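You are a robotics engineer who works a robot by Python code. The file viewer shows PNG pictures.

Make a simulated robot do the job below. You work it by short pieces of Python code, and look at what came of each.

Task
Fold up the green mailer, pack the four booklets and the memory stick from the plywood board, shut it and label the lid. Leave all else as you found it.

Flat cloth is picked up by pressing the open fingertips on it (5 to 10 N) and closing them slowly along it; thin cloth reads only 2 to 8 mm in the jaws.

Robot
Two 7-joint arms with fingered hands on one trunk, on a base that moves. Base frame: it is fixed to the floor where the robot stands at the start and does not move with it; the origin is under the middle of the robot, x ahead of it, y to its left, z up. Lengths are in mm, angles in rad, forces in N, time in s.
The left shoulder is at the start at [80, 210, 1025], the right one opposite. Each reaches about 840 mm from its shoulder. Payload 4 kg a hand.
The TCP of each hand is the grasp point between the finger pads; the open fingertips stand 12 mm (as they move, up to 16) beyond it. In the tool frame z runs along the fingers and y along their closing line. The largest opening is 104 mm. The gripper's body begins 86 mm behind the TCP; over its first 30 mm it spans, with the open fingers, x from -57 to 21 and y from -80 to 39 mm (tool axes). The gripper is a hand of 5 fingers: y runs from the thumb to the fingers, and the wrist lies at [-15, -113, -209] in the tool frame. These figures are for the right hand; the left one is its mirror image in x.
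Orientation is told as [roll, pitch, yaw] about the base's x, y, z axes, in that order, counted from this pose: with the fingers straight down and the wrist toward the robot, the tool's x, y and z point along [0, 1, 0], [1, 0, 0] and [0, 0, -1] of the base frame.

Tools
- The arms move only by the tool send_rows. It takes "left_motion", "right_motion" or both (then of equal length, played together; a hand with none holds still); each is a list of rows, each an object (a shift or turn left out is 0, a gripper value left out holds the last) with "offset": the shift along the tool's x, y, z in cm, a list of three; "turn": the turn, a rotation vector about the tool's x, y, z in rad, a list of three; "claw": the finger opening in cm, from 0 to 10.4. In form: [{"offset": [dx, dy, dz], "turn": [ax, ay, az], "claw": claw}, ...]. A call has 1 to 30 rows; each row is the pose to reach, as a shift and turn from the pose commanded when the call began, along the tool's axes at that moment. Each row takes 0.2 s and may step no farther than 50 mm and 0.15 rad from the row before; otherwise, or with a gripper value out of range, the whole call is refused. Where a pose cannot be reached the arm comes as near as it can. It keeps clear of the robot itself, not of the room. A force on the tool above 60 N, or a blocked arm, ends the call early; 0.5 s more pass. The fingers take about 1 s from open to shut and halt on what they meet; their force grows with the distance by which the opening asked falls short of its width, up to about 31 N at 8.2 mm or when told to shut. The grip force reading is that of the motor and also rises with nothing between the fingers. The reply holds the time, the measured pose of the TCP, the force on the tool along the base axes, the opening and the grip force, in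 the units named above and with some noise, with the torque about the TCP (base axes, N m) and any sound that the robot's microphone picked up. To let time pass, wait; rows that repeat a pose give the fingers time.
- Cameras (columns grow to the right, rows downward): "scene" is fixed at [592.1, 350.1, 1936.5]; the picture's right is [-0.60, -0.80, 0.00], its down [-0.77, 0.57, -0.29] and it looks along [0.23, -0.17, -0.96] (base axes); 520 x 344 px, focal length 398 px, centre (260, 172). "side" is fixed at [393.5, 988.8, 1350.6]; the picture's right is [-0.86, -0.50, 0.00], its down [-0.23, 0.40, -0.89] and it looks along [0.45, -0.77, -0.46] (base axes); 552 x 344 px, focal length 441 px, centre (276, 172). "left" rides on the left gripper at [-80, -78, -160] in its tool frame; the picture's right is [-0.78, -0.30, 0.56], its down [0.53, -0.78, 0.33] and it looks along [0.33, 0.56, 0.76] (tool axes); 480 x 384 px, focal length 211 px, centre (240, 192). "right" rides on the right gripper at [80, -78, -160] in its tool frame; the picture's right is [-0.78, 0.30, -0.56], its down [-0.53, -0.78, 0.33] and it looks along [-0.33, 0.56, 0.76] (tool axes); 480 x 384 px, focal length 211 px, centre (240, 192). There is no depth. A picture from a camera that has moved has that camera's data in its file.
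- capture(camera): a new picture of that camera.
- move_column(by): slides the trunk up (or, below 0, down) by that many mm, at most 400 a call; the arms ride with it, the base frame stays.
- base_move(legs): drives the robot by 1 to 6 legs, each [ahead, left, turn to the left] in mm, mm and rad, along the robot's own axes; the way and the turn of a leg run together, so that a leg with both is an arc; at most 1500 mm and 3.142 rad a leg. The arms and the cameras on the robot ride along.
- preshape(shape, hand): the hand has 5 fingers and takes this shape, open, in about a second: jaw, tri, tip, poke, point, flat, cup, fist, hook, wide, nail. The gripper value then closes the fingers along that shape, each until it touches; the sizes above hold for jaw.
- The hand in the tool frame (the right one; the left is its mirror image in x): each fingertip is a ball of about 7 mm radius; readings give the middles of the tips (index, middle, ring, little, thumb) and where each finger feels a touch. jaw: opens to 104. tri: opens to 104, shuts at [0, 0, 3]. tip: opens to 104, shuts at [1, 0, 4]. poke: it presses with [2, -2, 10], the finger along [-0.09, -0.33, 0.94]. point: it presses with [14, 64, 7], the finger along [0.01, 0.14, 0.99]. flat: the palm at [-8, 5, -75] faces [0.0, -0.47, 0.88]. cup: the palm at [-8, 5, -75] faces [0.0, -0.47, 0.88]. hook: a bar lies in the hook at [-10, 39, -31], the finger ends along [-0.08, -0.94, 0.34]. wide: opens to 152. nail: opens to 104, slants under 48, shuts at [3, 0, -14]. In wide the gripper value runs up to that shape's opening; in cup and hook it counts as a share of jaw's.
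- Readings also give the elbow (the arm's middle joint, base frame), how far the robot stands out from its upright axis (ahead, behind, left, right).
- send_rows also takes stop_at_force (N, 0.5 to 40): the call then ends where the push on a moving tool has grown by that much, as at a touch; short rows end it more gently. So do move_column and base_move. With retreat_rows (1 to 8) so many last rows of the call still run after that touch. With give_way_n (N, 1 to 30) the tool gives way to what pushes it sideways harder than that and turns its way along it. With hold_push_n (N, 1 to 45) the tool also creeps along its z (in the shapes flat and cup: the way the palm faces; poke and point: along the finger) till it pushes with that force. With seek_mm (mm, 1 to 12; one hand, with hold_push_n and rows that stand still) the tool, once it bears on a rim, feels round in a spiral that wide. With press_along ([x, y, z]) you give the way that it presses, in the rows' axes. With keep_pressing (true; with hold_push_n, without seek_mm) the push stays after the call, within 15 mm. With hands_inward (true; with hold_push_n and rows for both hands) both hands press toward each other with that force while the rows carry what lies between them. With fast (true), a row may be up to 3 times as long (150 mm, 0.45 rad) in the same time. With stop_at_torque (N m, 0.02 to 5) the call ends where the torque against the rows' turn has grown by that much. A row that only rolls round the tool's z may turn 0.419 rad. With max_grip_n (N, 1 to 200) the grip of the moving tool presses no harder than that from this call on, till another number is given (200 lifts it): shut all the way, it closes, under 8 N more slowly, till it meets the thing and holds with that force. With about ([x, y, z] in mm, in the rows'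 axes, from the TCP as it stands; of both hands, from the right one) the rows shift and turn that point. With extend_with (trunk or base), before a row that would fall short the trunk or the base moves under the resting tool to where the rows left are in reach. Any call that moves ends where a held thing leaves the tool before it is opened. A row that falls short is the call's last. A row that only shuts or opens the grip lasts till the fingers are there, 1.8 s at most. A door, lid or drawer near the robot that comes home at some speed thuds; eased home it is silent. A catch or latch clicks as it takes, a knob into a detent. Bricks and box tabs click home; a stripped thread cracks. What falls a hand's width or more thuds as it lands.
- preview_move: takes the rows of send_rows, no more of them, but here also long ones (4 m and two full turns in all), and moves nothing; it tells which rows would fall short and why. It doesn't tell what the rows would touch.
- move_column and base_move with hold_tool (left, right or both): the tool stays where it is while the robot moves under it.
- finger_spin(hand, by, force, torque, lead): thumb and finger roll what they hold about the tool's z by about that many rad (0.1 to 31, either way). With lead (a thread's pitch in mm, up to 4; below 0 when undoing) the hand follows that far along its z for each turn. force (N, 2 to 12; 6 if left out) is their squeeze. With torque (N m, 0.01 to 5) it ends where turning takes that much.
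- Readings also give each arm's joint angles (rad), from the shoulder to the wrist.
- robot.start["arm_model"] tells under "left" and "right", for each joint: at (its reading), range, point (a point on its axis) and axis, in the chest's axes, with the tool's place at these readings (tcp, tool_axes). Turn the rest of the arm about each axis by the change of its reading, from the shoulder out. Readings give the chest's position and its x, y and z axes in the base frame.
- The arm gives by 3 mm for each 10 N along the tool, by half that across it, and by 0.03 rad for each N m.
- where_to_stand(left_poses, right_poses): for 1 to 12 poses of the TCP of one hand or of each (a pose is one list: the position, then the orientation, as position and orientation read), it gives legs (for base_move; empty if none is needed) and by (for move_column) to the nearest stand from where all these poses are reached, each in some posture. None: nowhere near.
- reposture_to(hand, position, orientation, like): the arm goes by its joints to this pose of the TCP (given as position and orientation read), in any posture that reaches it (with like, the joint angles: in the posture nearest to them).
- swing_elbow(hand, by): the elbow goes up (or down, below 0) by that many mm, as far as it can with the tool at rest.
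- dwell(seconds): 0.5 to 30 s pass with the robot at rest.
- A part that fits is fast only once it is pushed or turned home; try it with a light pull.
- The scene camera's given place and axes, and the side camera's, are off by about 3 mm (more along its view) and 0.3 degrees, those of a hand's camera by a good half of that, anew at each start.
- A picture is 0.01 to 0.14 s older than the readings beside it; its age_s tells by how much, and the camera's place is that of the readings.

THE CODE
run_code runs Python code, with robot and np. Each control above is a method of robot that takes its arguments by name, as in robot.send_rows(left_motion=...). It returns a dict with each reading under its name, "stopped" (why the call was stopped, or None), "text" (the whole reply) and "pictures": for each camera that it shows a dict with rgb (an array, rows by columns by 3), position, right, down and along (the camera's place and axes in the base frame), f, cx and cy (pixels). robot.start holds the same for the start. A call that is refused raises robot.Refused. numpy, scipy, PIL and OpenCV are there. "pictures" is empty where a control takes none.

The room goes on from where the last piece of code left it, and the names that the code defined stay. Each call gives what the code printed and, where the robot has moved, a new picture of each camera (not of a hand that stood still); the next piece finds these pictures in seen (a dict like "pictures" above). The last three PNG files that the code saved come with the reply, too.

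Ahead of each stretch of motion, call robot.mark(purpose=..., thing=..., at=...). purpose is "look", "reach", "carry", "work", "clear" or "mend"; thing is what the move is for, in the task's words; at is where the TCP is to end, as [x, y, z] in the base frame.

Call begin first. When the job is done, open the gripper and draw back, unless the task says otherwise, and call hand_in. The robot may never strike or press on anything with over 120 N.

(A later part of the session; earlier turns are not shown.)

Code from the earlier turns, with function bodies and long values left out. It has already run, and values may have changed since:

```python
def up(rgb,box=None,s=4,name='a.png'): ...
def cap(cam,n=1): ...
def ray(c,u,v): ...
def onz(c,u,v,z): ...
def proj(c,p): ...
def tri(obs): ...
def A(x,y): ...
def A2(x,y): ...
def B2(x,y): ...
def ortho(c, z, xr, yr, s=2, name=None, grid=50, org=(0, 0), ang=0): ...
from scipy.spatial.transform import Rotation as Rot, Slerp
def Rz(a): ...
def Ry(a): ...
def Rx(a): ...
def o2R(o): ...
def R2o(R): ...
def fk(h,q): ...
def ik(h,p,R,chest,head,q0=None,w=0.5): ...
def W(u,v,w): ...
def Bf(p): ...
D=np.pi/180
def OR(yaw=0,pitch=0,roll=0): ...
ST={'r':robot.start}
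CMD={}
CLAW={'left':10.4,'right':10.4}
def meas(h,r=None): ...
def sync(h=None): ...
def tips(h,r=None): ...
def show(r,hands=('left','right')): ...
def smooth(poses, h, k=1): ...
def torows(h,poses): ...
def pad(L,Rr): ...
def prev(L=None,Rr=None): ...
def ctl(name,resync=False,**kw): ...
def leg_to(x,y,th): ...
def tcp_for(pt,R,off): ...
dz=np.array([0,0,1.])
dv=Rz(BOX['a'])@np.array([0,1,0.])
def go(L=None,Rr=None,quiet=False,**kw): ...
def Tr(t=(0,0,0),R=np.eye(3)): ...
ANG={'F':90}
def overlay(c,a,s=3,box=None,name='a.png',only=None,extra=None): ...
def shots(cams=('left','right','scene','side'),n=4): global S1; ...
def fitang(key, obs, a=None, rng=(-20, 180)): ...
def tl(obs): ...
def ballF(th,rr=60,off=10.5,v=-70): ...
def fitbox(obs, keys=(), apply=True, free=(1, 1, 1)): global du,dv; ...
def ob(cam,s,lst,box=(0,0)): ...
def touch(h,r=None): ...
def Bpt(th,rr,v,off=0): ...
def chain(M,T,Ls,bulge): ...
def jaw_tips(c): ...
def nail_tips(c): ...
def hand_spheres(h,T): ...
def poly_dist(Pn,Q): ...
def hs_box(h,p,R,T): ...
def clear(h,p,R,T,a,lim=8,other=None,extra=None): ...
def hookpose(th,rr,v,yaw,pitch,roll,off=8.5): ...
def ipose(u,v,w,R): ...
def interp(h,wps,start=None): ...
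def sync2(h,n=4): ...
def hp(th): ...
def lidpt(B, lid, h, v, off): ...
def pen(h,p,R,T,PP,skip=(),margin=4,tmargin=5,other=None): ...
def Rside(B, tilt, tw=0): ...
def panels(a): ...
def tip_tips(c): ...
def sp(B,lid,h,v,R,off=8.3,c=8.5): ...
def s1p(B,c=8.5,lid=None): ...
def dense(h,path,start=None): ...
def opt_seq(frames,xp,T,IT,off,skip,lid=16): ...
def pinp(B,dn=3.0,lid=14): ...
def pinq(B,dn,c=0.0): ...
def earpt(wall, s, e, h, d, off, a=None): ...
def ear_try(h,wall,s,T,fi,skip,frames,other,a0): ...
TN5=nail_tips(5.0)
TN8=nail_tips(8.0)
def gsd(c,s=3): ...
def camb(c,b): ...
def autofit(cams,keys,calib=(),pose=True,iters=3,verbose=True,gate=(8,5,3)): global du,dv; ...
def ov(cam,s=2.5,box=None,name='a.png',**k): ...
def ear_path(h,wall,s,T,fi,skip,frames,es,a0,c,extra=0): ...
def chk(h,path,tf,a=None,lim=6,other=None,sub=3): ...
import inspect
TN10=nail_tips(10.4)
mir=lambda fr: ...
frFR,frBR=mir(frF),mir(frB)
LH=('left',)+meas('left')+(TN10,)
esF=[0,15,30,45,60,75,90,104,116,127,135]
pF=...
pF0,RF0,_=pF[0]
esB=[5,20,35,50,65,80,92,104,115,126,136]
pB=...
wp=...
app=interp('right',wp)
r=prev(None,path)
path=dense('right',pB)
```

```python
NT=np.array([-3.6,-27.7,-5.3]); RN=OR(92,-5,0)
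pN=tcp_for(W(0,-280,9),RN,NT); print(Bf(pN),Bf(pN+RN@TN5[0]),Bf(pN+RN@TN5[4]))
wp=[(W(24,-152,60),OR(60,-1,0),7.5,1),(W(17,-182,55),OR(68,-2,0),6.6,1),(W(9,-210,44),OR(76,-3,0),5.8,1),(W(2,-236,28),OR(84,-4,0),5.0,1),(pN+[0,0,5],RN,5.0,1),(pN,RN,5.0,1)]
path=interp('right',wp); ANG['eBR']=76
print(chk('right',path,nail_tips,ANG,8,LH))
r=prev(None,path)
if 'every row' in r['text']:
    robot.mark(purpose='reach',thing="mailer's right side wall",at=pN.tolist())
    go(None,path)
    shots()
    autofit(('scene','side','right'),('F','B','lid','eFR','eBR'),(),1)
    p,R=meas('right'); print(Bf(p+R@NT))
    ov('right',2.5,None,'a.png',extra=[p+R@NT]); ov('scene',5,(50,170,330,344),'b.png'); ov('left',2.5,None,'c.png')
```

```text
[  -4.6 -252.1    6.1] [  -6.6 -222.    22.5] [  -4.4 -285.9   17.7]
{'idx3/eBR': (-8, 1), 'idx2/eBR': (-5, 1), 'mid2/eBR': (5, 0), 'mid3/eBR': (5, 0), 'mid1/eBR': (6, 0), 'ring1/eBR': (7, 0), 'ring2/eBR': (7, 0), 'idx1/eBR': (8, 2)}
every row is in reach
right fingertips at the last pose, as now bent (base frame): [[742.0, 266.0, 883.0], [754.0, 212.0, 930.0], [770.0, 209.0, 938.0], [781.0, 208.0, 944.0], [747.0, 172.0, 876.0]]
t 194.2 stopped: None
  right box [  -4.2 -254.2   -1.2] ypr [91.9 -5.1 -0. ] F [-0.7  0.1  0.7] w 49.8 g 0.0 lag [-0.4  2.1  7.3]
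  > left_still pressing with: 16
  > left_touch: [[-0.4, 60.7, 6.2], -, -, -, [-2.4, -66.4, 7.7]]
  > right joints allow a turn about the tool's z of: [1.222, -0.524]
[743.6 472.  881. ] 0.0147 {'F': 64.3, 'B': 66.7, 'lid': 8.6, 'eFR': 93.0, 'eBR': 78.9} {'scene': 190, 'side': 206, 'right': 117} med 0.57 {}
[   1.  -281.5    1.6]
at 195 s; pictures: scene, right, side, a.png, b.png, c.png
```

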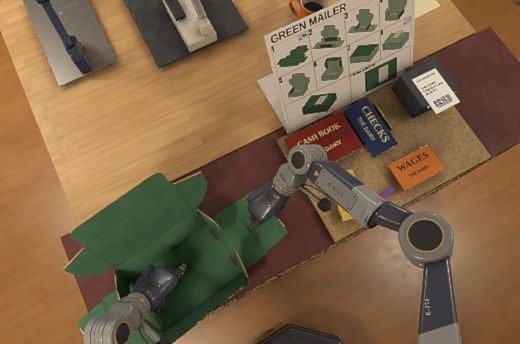

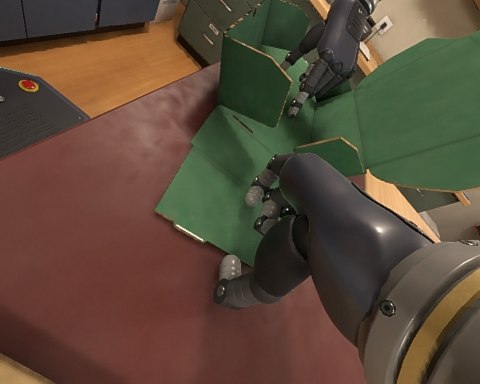

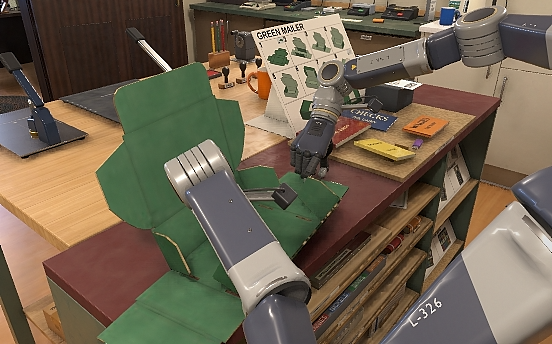

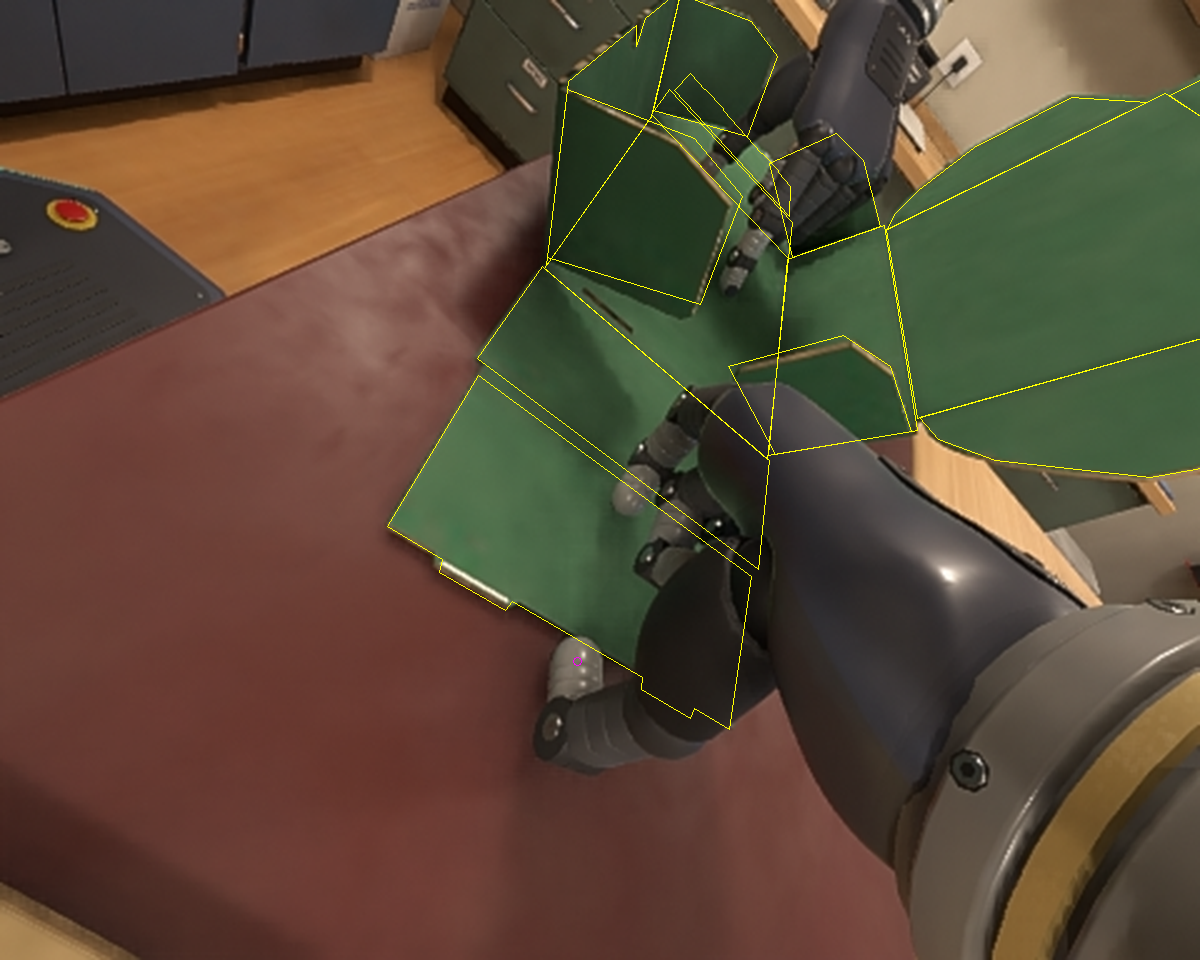

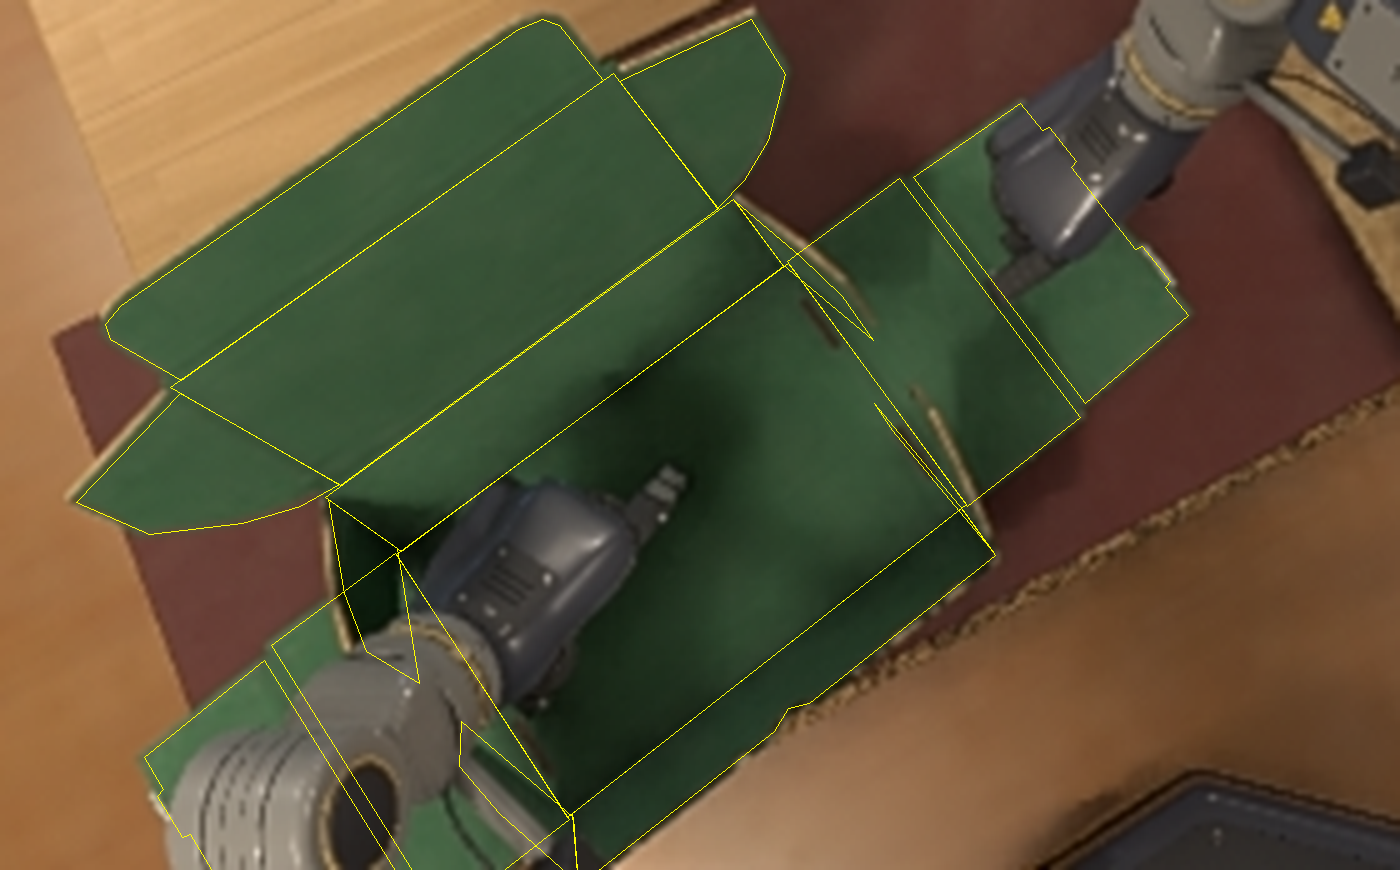

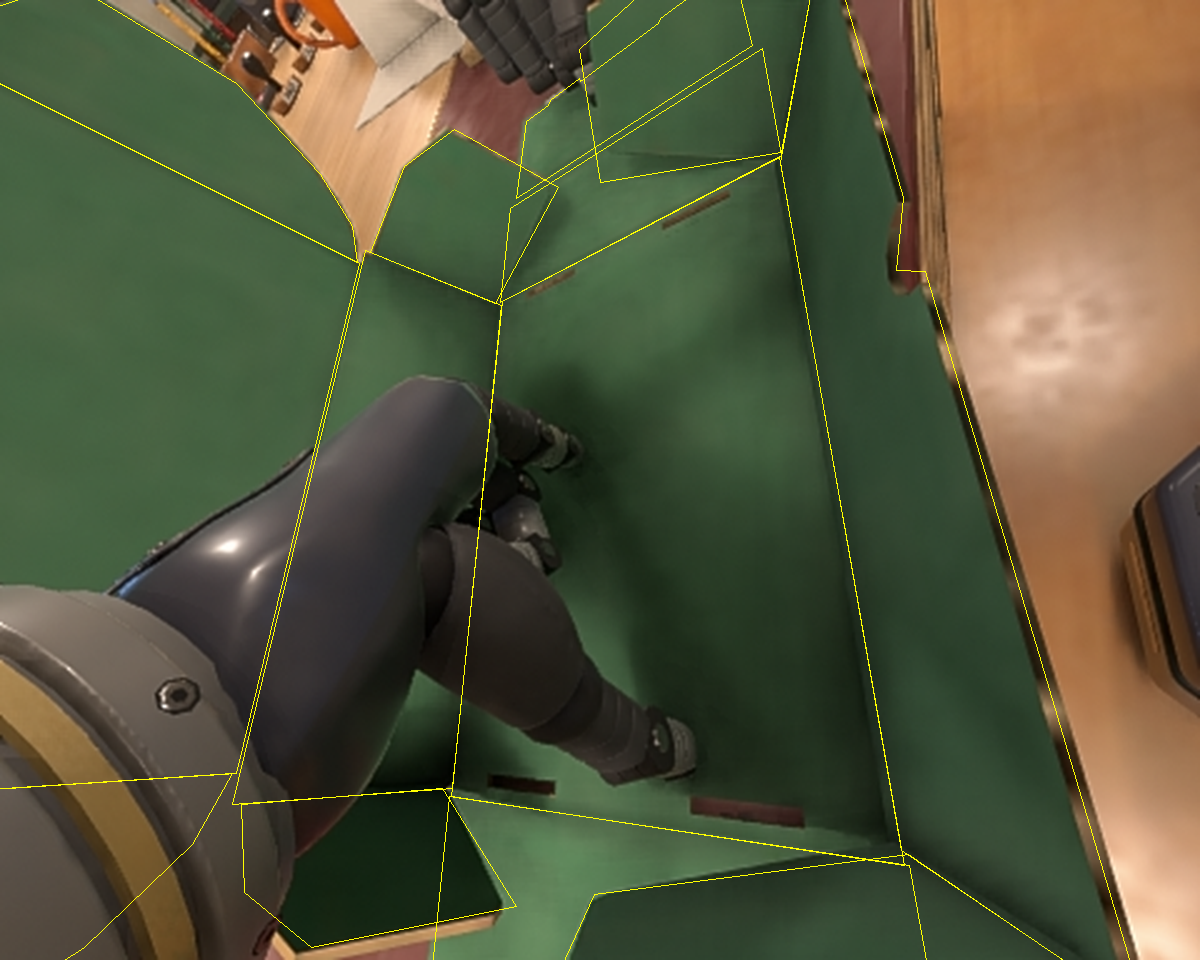

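```python
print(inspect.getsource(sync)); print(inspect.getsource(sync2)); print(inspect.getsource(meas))
ANG['eFR']=76; ANG['eBR']=75
def still(h,n=6):
    ps=[];Rs=[]
    for i in range(n):
        r=robot.capture(camera='scene'); p,R=meas(h,r); ps.append(p); Rs.append(Rot.from_matrix(R))
    return np.mean(ps,0),Rot.concatenate(Rs).mean().as_matrix(),r
p,R,r=still('right'); print(Bf(p),Bf(p+R@NT),Bf(CMD['right'][0]),r['right_wrist_force'])
```

```text
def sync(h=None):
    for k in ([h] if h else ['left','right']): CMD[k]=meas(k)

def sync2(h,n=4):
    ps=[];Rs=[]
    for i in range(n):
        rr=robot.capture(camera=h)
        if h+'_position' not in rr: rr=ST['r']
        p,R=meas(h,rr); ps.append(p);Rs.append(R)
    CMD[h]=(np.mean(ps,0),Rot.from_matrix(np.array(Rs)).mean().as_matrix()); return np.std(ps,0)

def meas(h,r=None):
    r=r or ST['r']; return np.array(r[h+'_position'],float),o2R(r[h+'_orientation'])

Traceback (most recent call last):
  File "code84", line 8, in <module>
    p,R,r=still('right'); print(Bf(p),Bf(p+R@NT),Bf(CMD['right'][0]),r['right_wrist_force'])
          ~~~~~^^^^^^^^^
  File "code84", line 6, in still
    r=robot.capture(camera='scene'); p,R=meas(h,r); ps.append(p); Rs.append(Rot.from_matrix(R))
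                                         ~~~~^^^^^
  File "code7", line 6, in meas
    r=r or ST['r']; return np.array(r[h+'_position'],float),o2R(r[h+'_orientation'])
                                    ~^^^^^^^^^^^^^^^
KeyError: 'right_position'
at 197 s; pictures: none, as the robot has not moved
```

```python
def campose(c): return np.array(c['position']),np.c_[c['right'],c['down'],c['along']]
print(ST['r']['pictures'].keys())
r=robot.capture(camera='right'); print(r['text']); 
cs=[campose(robot.capture(camera='right')['pictures']['right']) for i in range(6)]
Rc=np.array([[-0.78,0.30,-0.56],[-0.53,-0.78,0.33],[-0.33,0.56,0.76]]).T
p0,R0_=meas('right')
if 'right' in ST['r']['pictures']:
    pc,Rcw=campose(ST['r']['pictures']['right']); off=R0_.T@(pc-p0); Rc=R0_.T@Rcw; print(off,Rc.round(3))
else: off=np.array([80,-78,-160.])
for pc,Rcw in cs:
    R=Rcw@np.linalg.inv(Rc); print(Bf(pc-R@off))
```

```text
dict_keys([])
taken
[  -3.3 -251.9    0.6]
[  -3.3 -251.9    0.6]
[  -3.3 -251.9    0.6]
[  -3.3 -251.9    0.6]
[  -3.3 -251.9    0.6]
[  -3.3 -251.9    0.6]
at 200 s; pictures: none, as the robot has not moved
```

```python
p,R=meas('right'); CMD['right']=(p,RN)
robot.mark(purpose='work',thing="mailer's right side wall (nail under its edge)",at=(p+10*dv).tolist())
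go(None,[(p,RN,5.0)]*3,hold_push_n=4)
p1,R1=meas('right'); print('nail',Bf(p1+R1@NT))
pc=CMD['right'][0]
go(None,[(pc+dv*d,RN,5.0) for d in (2.5,5,7,8.5,9.5,9.5,9.5)],hold_push_n=4)
p1,R1=meas('right'); print('nail',Bf(p1+R1@NT))
shots(('right','left'))
ov('right',5,(140,160,330,320),'a.png',extra=[p1+R1@NT]); ov('left',2.5,None,'c.png')
```

```text
t 200.8 stopped: None
  right box [  -3.3 -252.7   -4.4] ypr [91.7 -4.9 -0.1] F [0.3 0.5 2. ] w 49.5 g 0.1 lag [-0.2 -0.5 -0.6]
  > left_mean force: [0.0, 1.28, 16.25]
  > left_still pressing with: 16
  > left_touch: [[0.3, 60.6, 6.0], -, -, -, [-2.8, -66.6, 7.7]]
  > right_mean force: [0.02, -0.31, 1.03]
  > right_touch: [-, -, -, -, [-2.5, -27.5, -5.1]]
  > right joints allow a turn about the tool's z of: [1.222, -0.524]
nail [   1.1 -280.7   -1.5]
t 202.7 stopped: None
  right box [  -3.1 -244.3   -3.1] ypr [91.7 -4.8 -0.1] F [ 1.5 -4.6  4.1] w 50.0 g 0.0 lag [-0.4  0.6 -1.3]
  > left_mean force: [-0.16, 2.21, 16.23]
  > left_still pressing with: 16
  > left_touch: [[0.3, 60.8, 5.2], -, -, -, [-2.8, -66.1, 7.0]]
  > right_mean force: [0.09, -4.13, 4.39]
  > right_touch: [-, -, -, -, [-0.5, -28.8, -5.3]]
  > right joints allow a turn about the tool's z of: [1.222, -0.524]
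nail [   1.3 -272.3   -0.1]
at 203 s; pictures: scene, right, side, a.png, c.png
```

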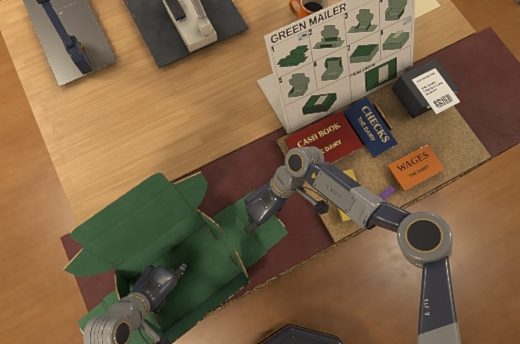

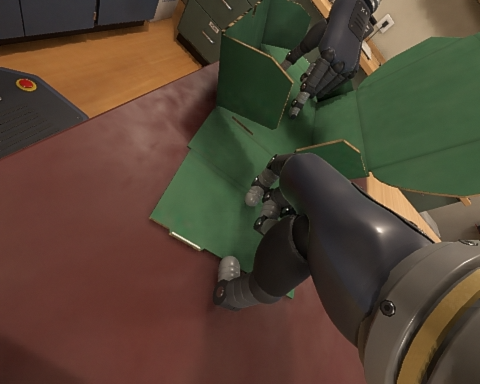

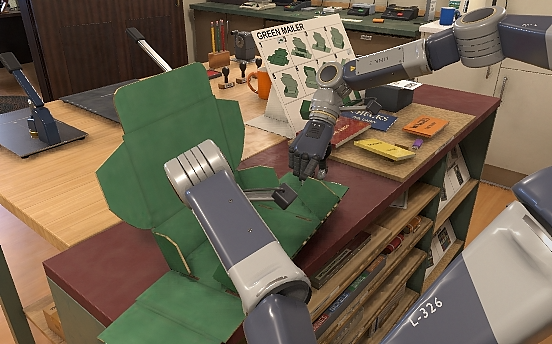

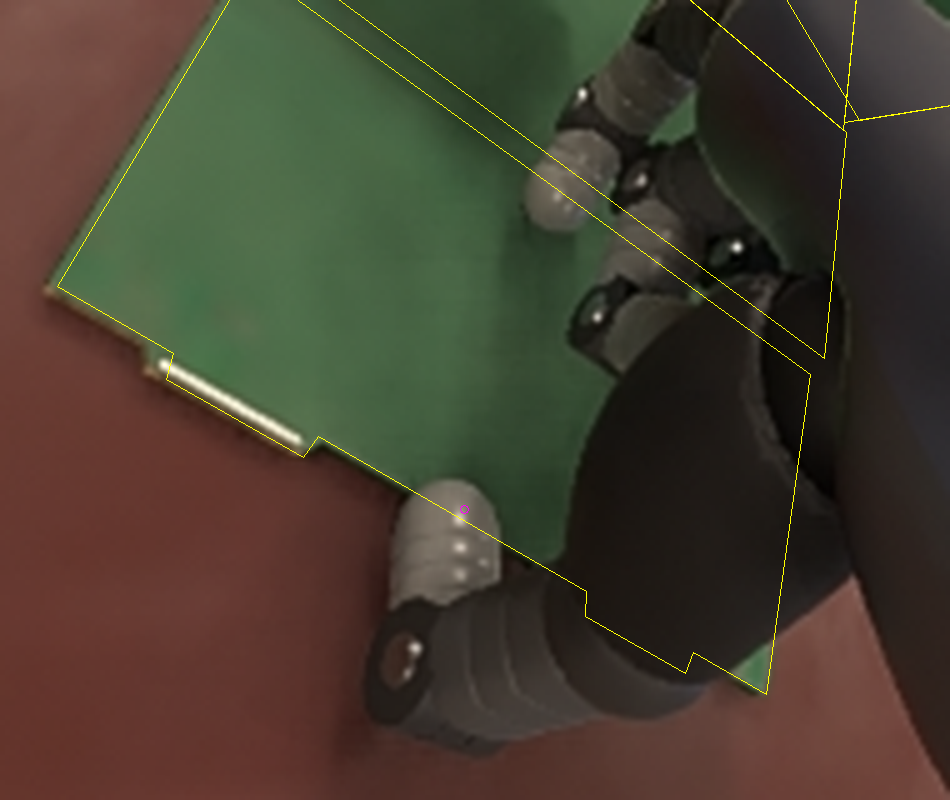

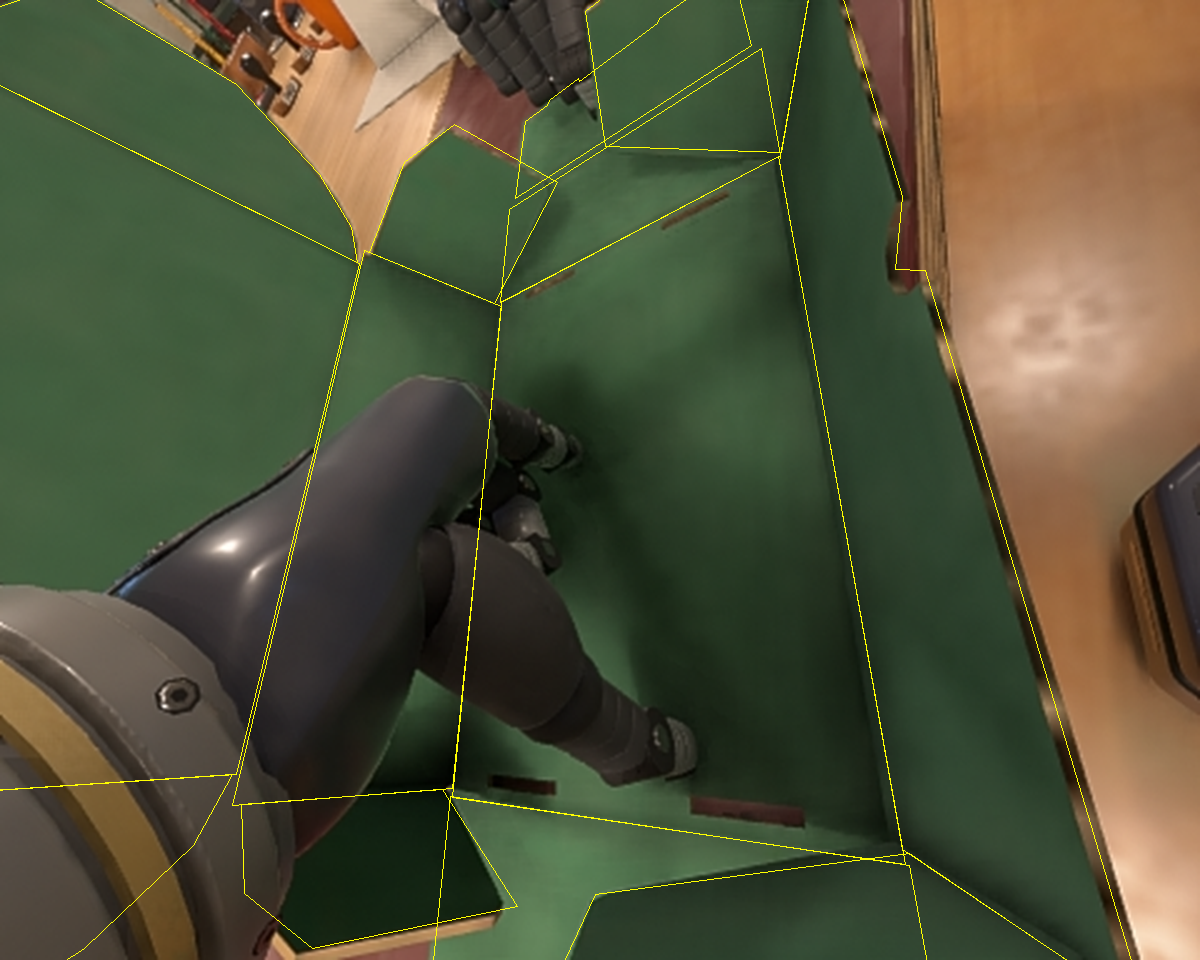

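```python
pc0=CMD['right'][0].copy()
def arcI(th,bias,Rr=74.5): return pc0+dv*(Rr-(Rr-bias)*np.cos(th*D))+dz*((Rr-bias)*np.sin(th*D))
path=[(arcI(t,b),RN,5.0) for t,b in [(0,0.8),(1,1.2),(2,1.4),(3.5,1.6),(5.5,1.8),(8,2),(11,2.1),(14,2.2),(17,2.2)]]
robot.mark(purpose='work',thing="mailer's right side wall",at=path[-1][0].tolist())
go(None,path)
p1,R1=meas('right'); print('nail',Bf(p1+R1@NT))
shots(('right','left','side')); ANG['IR']=16
ov('right',4,(120,100,360,320),'a.png',extra=[p1+R1@NT]); ov('left',4,(160,0,400,150),'c.png'); ov('side',6,(260,130,400,240),'b.png')
```

```text
t 205.4 stopped: None
  right box [  -3.8 -242.5   15. ] ypr [91.5 -4.6 -0.1] F [-0.6 -9.9  1. ] w 49.5 g 0.1 lag [0.2 4.1 1.7]
  > left_still pressing with: 16
  > left_touch: [[0.1, 59.3, 6.6], -, -, -, [-3.5, -66.5, 6.8]]
  > right_touch: [-, -, -, -, [-2.3, -29.1, -4.0]]
  > right joints allow a turn about the tool's z of: [1.222, -0.698]
nail [   0.6 -270.5   18. ]
at 206 s; pictures: scene, right, side, a.png, c.png, b.png
```

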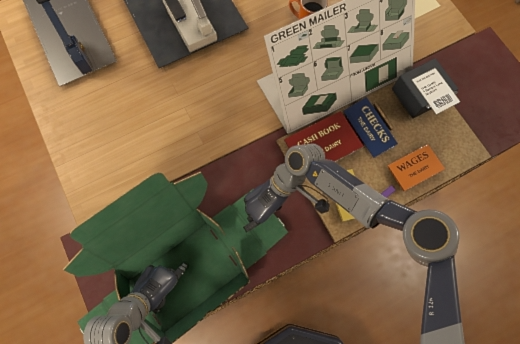

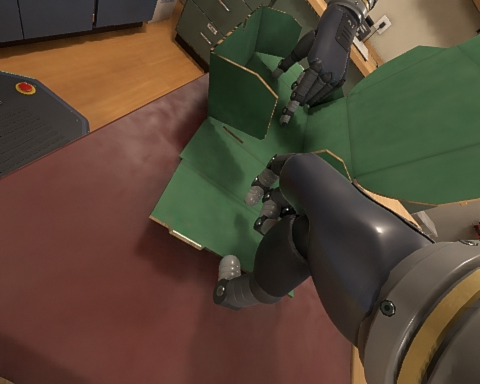

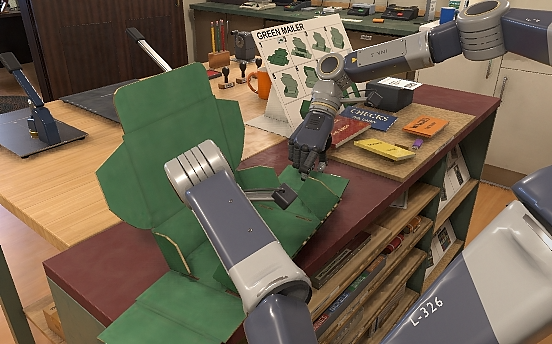

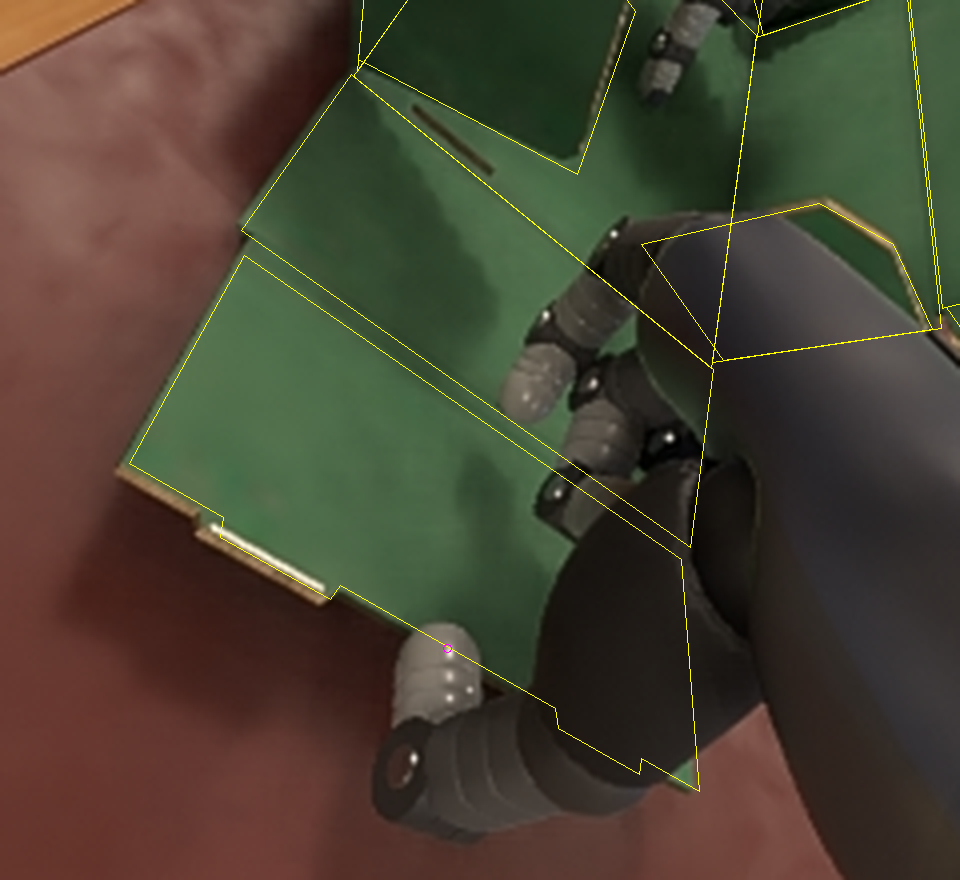

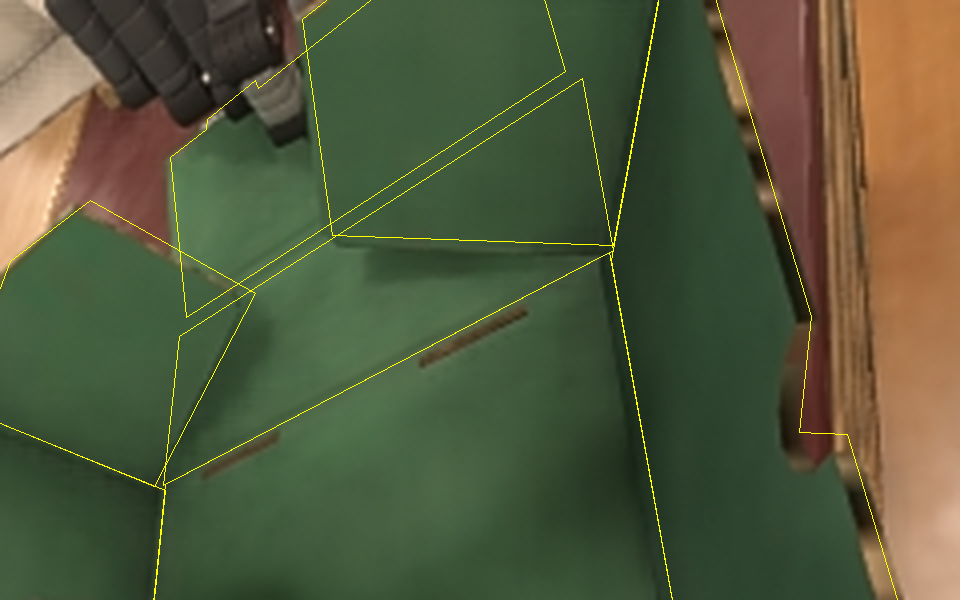

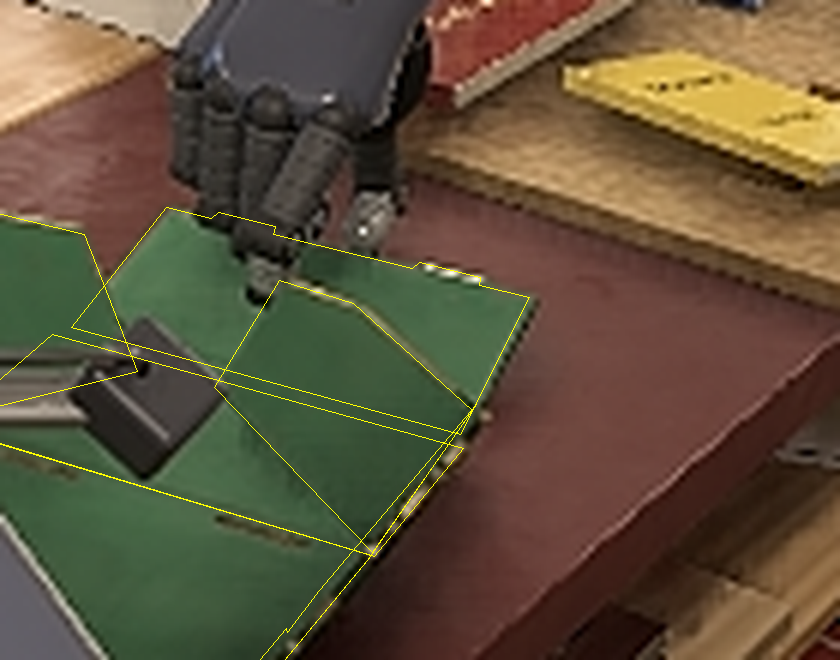

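```python
def wing(S,I,sig=None,r=71,off=0,s=-1):
    # (v,w) of a point r along the inner wall, off mm on its outer side
    sig=I/2 if sig is None else sig
    q=np.array([123,1.2])+74*np.array([np.cos(S*D),np.sin(S*D)])+6.5*np.array([np.cos((S+sig)*D),np.sin((S+sig)*D)])
    a=(S+I)*D; q=q+r*np.array([np.cos(a),np.sin(a)])+off*np.array([np.sin(a),-np.cos(a)])
    return np.array([s*q[0],q[1]])
def outer(S,h,off,s=-1):
    a=S*D; q=np.array([123,1.2])+h*np.array([np.cos(a),np.sin(a)])+off*np.array([np.sin(a),-np.cos(a)]); return np.array([s*q[0],q[1]])
TB=np.array([0.3,-33.2,-13.6])
path=[]; st=[]
for I,pre,pt in [(20,2.8,-6),(26,2.2,-9),(33,1.8,-12),(41,1.6,-16),(50,1.6,-20),(60,1.6,-24),(70,2,-26),(80,3.5,-27),(91,6,-28),(103,9,-29),(115,11,-30),(126,12,-30),(135,12,-30)]:
    R=OR(92,pt,0); e=wing(0,I,I/4 if I<85 else I/2,71-pre)
    w_=np.interp(I,[40,90],[0,1]); n=np.array([-np.sin(I*D),-np.cos(I*D)])
    o=(1-w_)*np.array([1.5*np.cos(pt*D)+2*np.sin(-pt*D),-2*np.cos(pt*D)+1.5*np.sin(-pt*D)])*0.8+w_*1.2*n
    p=tcp_for(W(0.8,e[0]+o[0],e[1]+o[1]+1.0),R,NT)
    if I>=91:
        b=wing(0,I,None,71-pre+np.interp(I,[91,135],[6,0]),9.4); p2=tcp_for(W(-3,b[0],b[1]+1),R,TB); k=np.interp(I,[85,110],[0,1]); p=(1-k)*p+k*p2
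    path.append((p,R,5.0)); print(I,Bf(p+R@NT),Bf(p+R@TB),clear('right',p,R,TN5,dict(ANG,IR=I),6,LH))
path=dense('right',path); print(len(path)); prev(None,path);
```

```text
20 [   0.8 -266.2   24.6] [  -2.9 -272.7   32.3] {'th3/IR': -2}
26 [   0.8 -263.9   31.7] [  -2.9 -270.7   39. ] {'th3/IR': -2}
33 [   0.8 -260.    39.5] [  -2.8 -267.2   46.5] {'th3/IR': -2}
41 [   0.8 -254.2   47.7] [  -2.8 -261.9   54.1] {'th3/IR': -2}
50 [   0.8 -246.8   55.7] [  -2.8 -254.9   61.7] {'th3/IR': -2}
60 [   0.8 -237.3   63.2] [  -2.8 -245.9   68.5] {'th3/IR': -1}
70 [   0.8 -226.8   68.4] [  -2.8 -235.5   73.4] {'th3/IR': 0}
80 [   0.8 -215.4   70.6] [  -2.8 -224.2   75.5] {'th3/IR': 1}
91 [   0.8 -201.4   72.2] [  -2.8 -210.3   76.9] {'th3/IR': 1}
103 [   0.6 -186.9   69.1] [  -2.9 -195.8   73.6] {'th3/IR': 1}
115 [   0.6 -173.5   64.1] [  -3.  -182.5   68.5] {'th3/IR': 1}
126 [   0.6 -163.1   57.8] [  -3.  -172.2   62.2] {'th3/IR': 1}
135 [   0.6 -155.4   52.1] [  -3.  -164.4   56.6] {'th3/IR': 1}
13
every row is in reach
right fingertips at the last pose, as now bent (base frame): [[739.0, 365.0, 970.0], [751.0, 318.0, 982.0], [768.0, 312.0, 987.0], [779.0, 308.0, 993.0], [743.0, 309.0, 938.0]]
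at 208 s; pictures: scene, side
```

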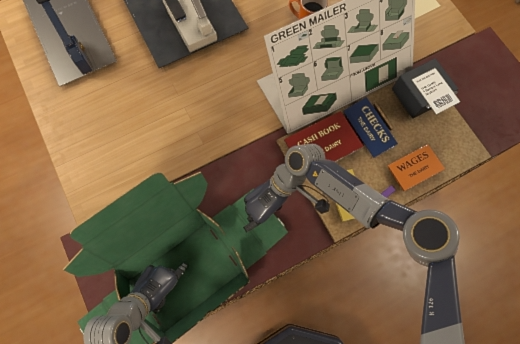

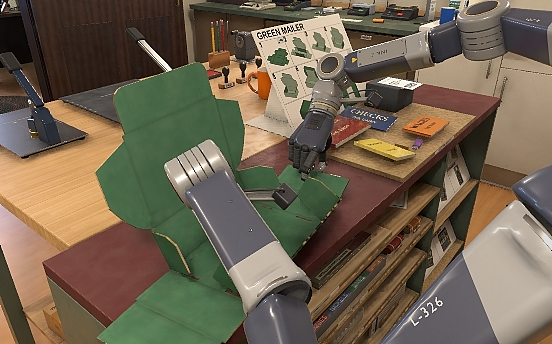

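```python
robot.mark(purpose='work',thing="mailer's right inner wall",at=path[-1][0].tolist())
go(None,path)
p1,R1=meas('right'); print('nail',Bf(p1+R1@NT))
shots(); ANG['IR']=135
ov('right',2.5,None,'a.png',extra=[p1+R1@NT]); ov('left',4,(160,0,400,150),'c.png'); ov('scene',7,(170,170,320,300),'b.png')
```

```text
t 211.2 stopped: None
  right box [  -4.8 -126.1   63.2] ypr [ 91.9 -29.7   0.2] F [ 1.  -1.1  1.1] w 50.0 g 0.0 lag [ 0.8 -2.8 -1.8]
  > left_still pressing with: 16
  > left_touch: [[0.6, 61.8, 6.1], -, -, -, [-4.8, -65.9, 6.6]]
  > right_touch: [-, -, -, -, [-2.9, -28.5, -4.8]]
  > right joints allow a turn about the tool's z of: [1.571, -0.698]
nail [  -0.3 -152.6   54.1]
at 212 s; pictures: scene, right, side, a.png, c.png, b.png
```

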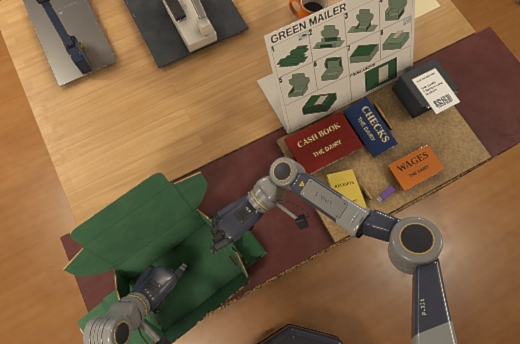

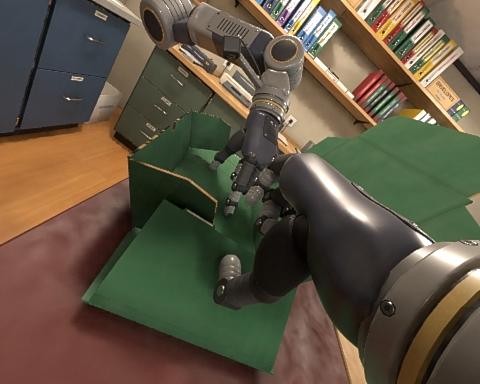

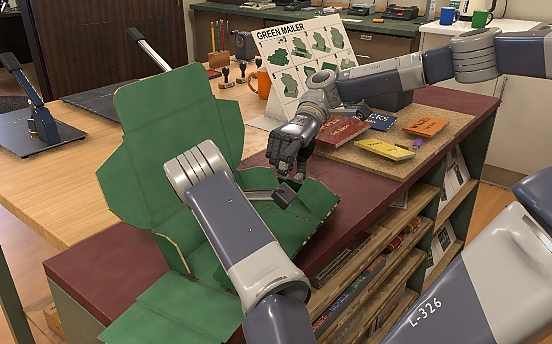

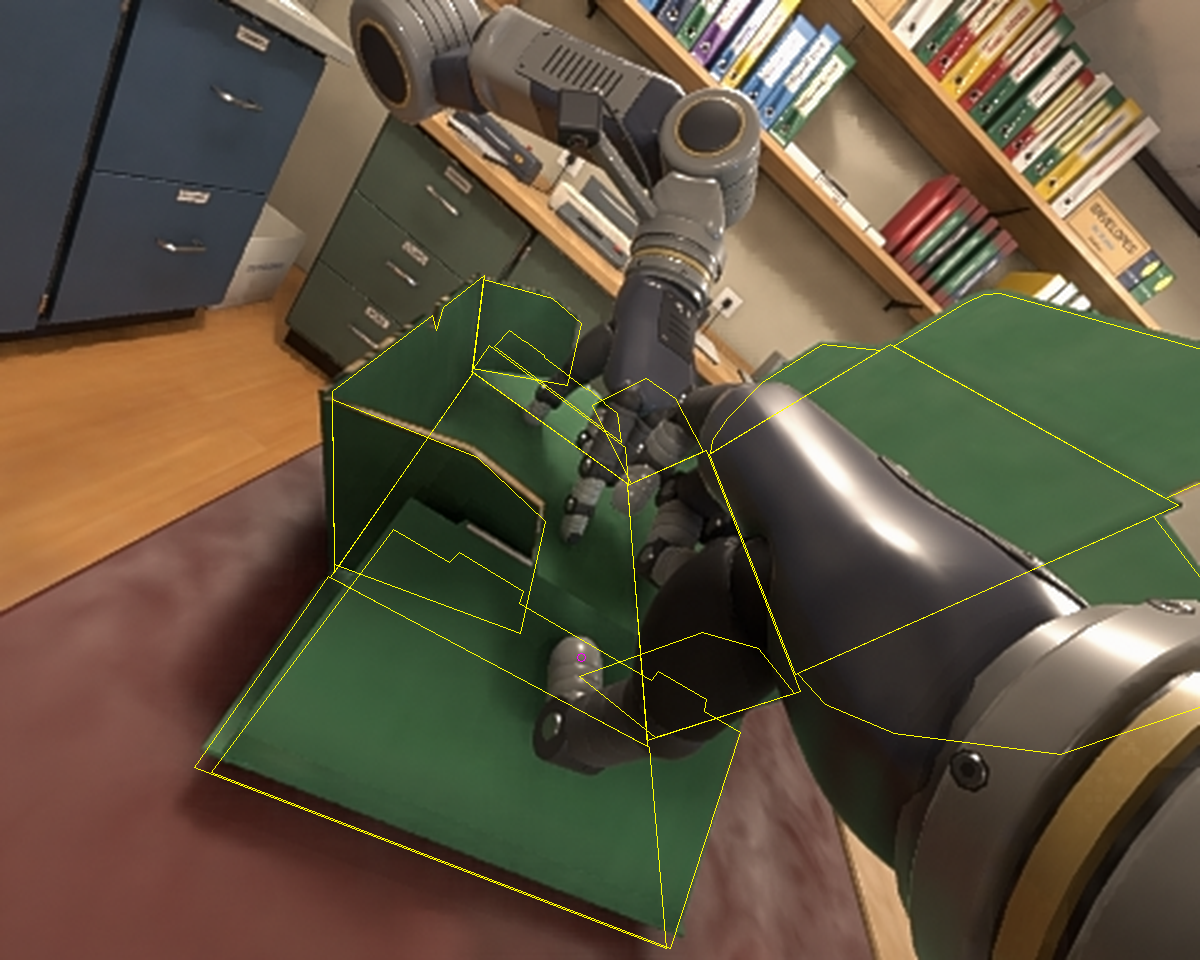

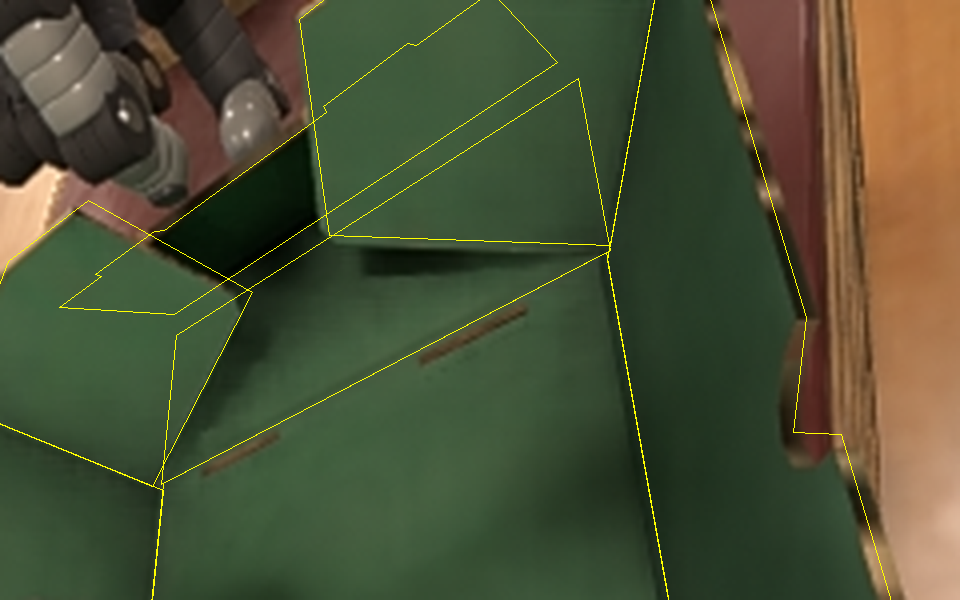

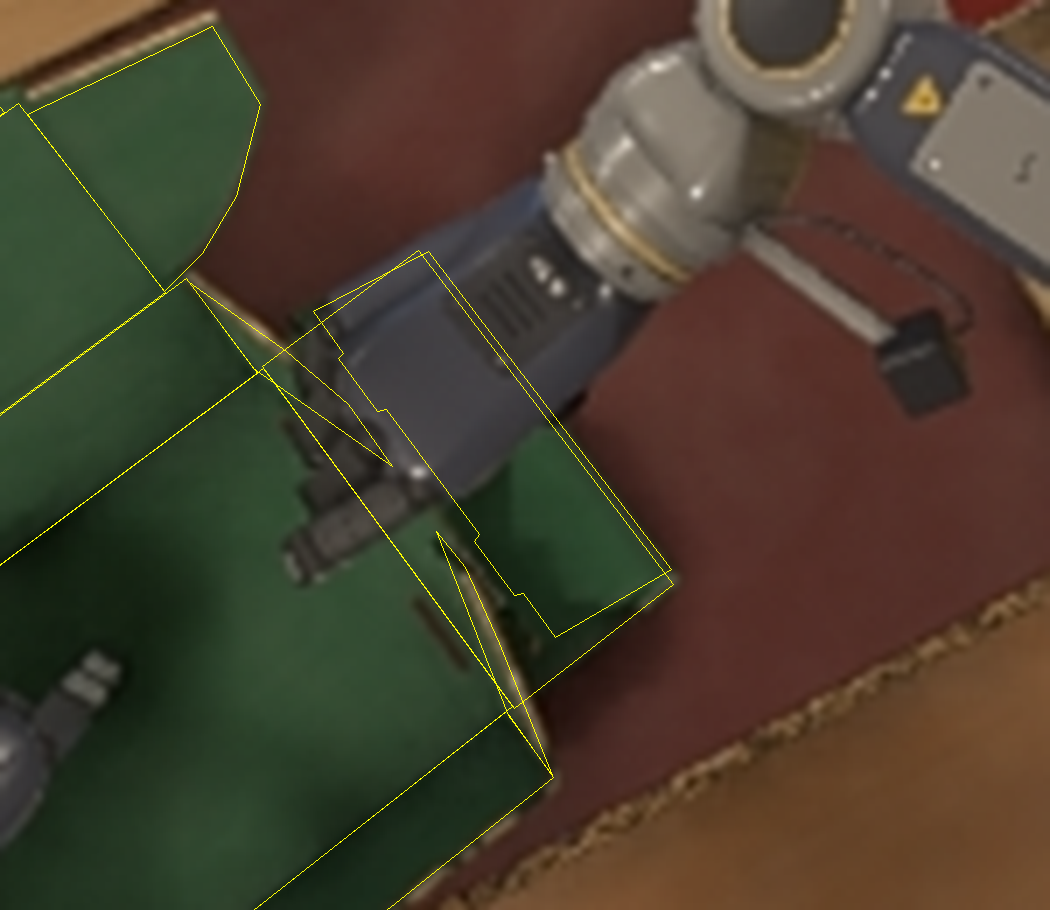

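```python
ANG['SR']=12; ANG['IR']=125
fitbox(ob('right',2.5,[(413,500,('IR',1)),(203,748,('SR',1)),(683,935,('SR',2))]),('SR','IR'),apply=False,free=(0,0,0))
path=[]
for (v,w),pt,u in [((-172,74),-31,-5),((-188,91),-34,-8),((-204,104),-38,-11),((-219,110),-42,-14)]:
    R=OR(91,pt,0); path.append((tcp_for(W(u,v,w),R,TB),R,5.0))
path=dense('right',path); print(len(path),Bf(path[-1][0]))
robot.mark(purpose='reach',thing="mailer's right side wall",at=path[-1][0].tolist())
go(None,path)
ctl('preshape',shape='jaw',hand='right'); CLAW['right']=10.4
print(ST['r']['right_fingertips'])
shots(); ANG['SR']=15; ANG['IR']=70
ov('right',2.5,None,'a.png'); ov('left',4,(160,0,400,150),'c.png'); ov('scene',7,(170,170,320,300),'b.png')
```

```text
shift [0. 0. 0.] {'SR': np.float64(7.5), 'IR': np.float64(123.4)} res [-0.2  2.2  2.4 -0.4  0.9  0.5]
4 [ -14.3 -185.2  122.1]
t 213.5 stopped: None
  right box [ -16.5 -181.4  123.1] ypr [ 90.9 -42.1  -0. ] F [ 0.2  0.4 -1.2] w 49.9 g 0.2 lag [ 2.2 -3.8 -1. ]
  > left_still pressing with: 16
  > left_touch: [[-0.3, 60.9, 5.8], -, -, -, [-3.3, -66.8, 6.9]]
  > right joints allow a turn about the tool's z of: [1.396, -0.524]
t 214.4 stopped: None
  left box [-0.3 45.9  8.2] ypr [-68.2   0.3   0.2] F [ 0.5  1.5 17.1] w 94.1 g 0.0 lag [ 1.1 -0.5 -3.4]
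  right box [ -16.4 -181.   122.9] ypr [ 91.  -42.    0.1] F [-0.4 -0.9  0.3] w 95.2 g 0.0 lag [ 2.1 -4.2 -0.8]
  > left_still pressing with: 16
  > left_touch: [[-0.5, 61.7, 5.9], -, -, -, [-4.1, -66.0, 7.5]]
[[5.9, 58.8, 2.8], [-11.0, 55.7, 4.2], [-27.4, 50.6, 2.0], [-43.8, 51.6, -16.1], [0.9, -58.3, 1.9]]
at 215 s; pictures: scene, right, side, a.png, c.png, b.png
```

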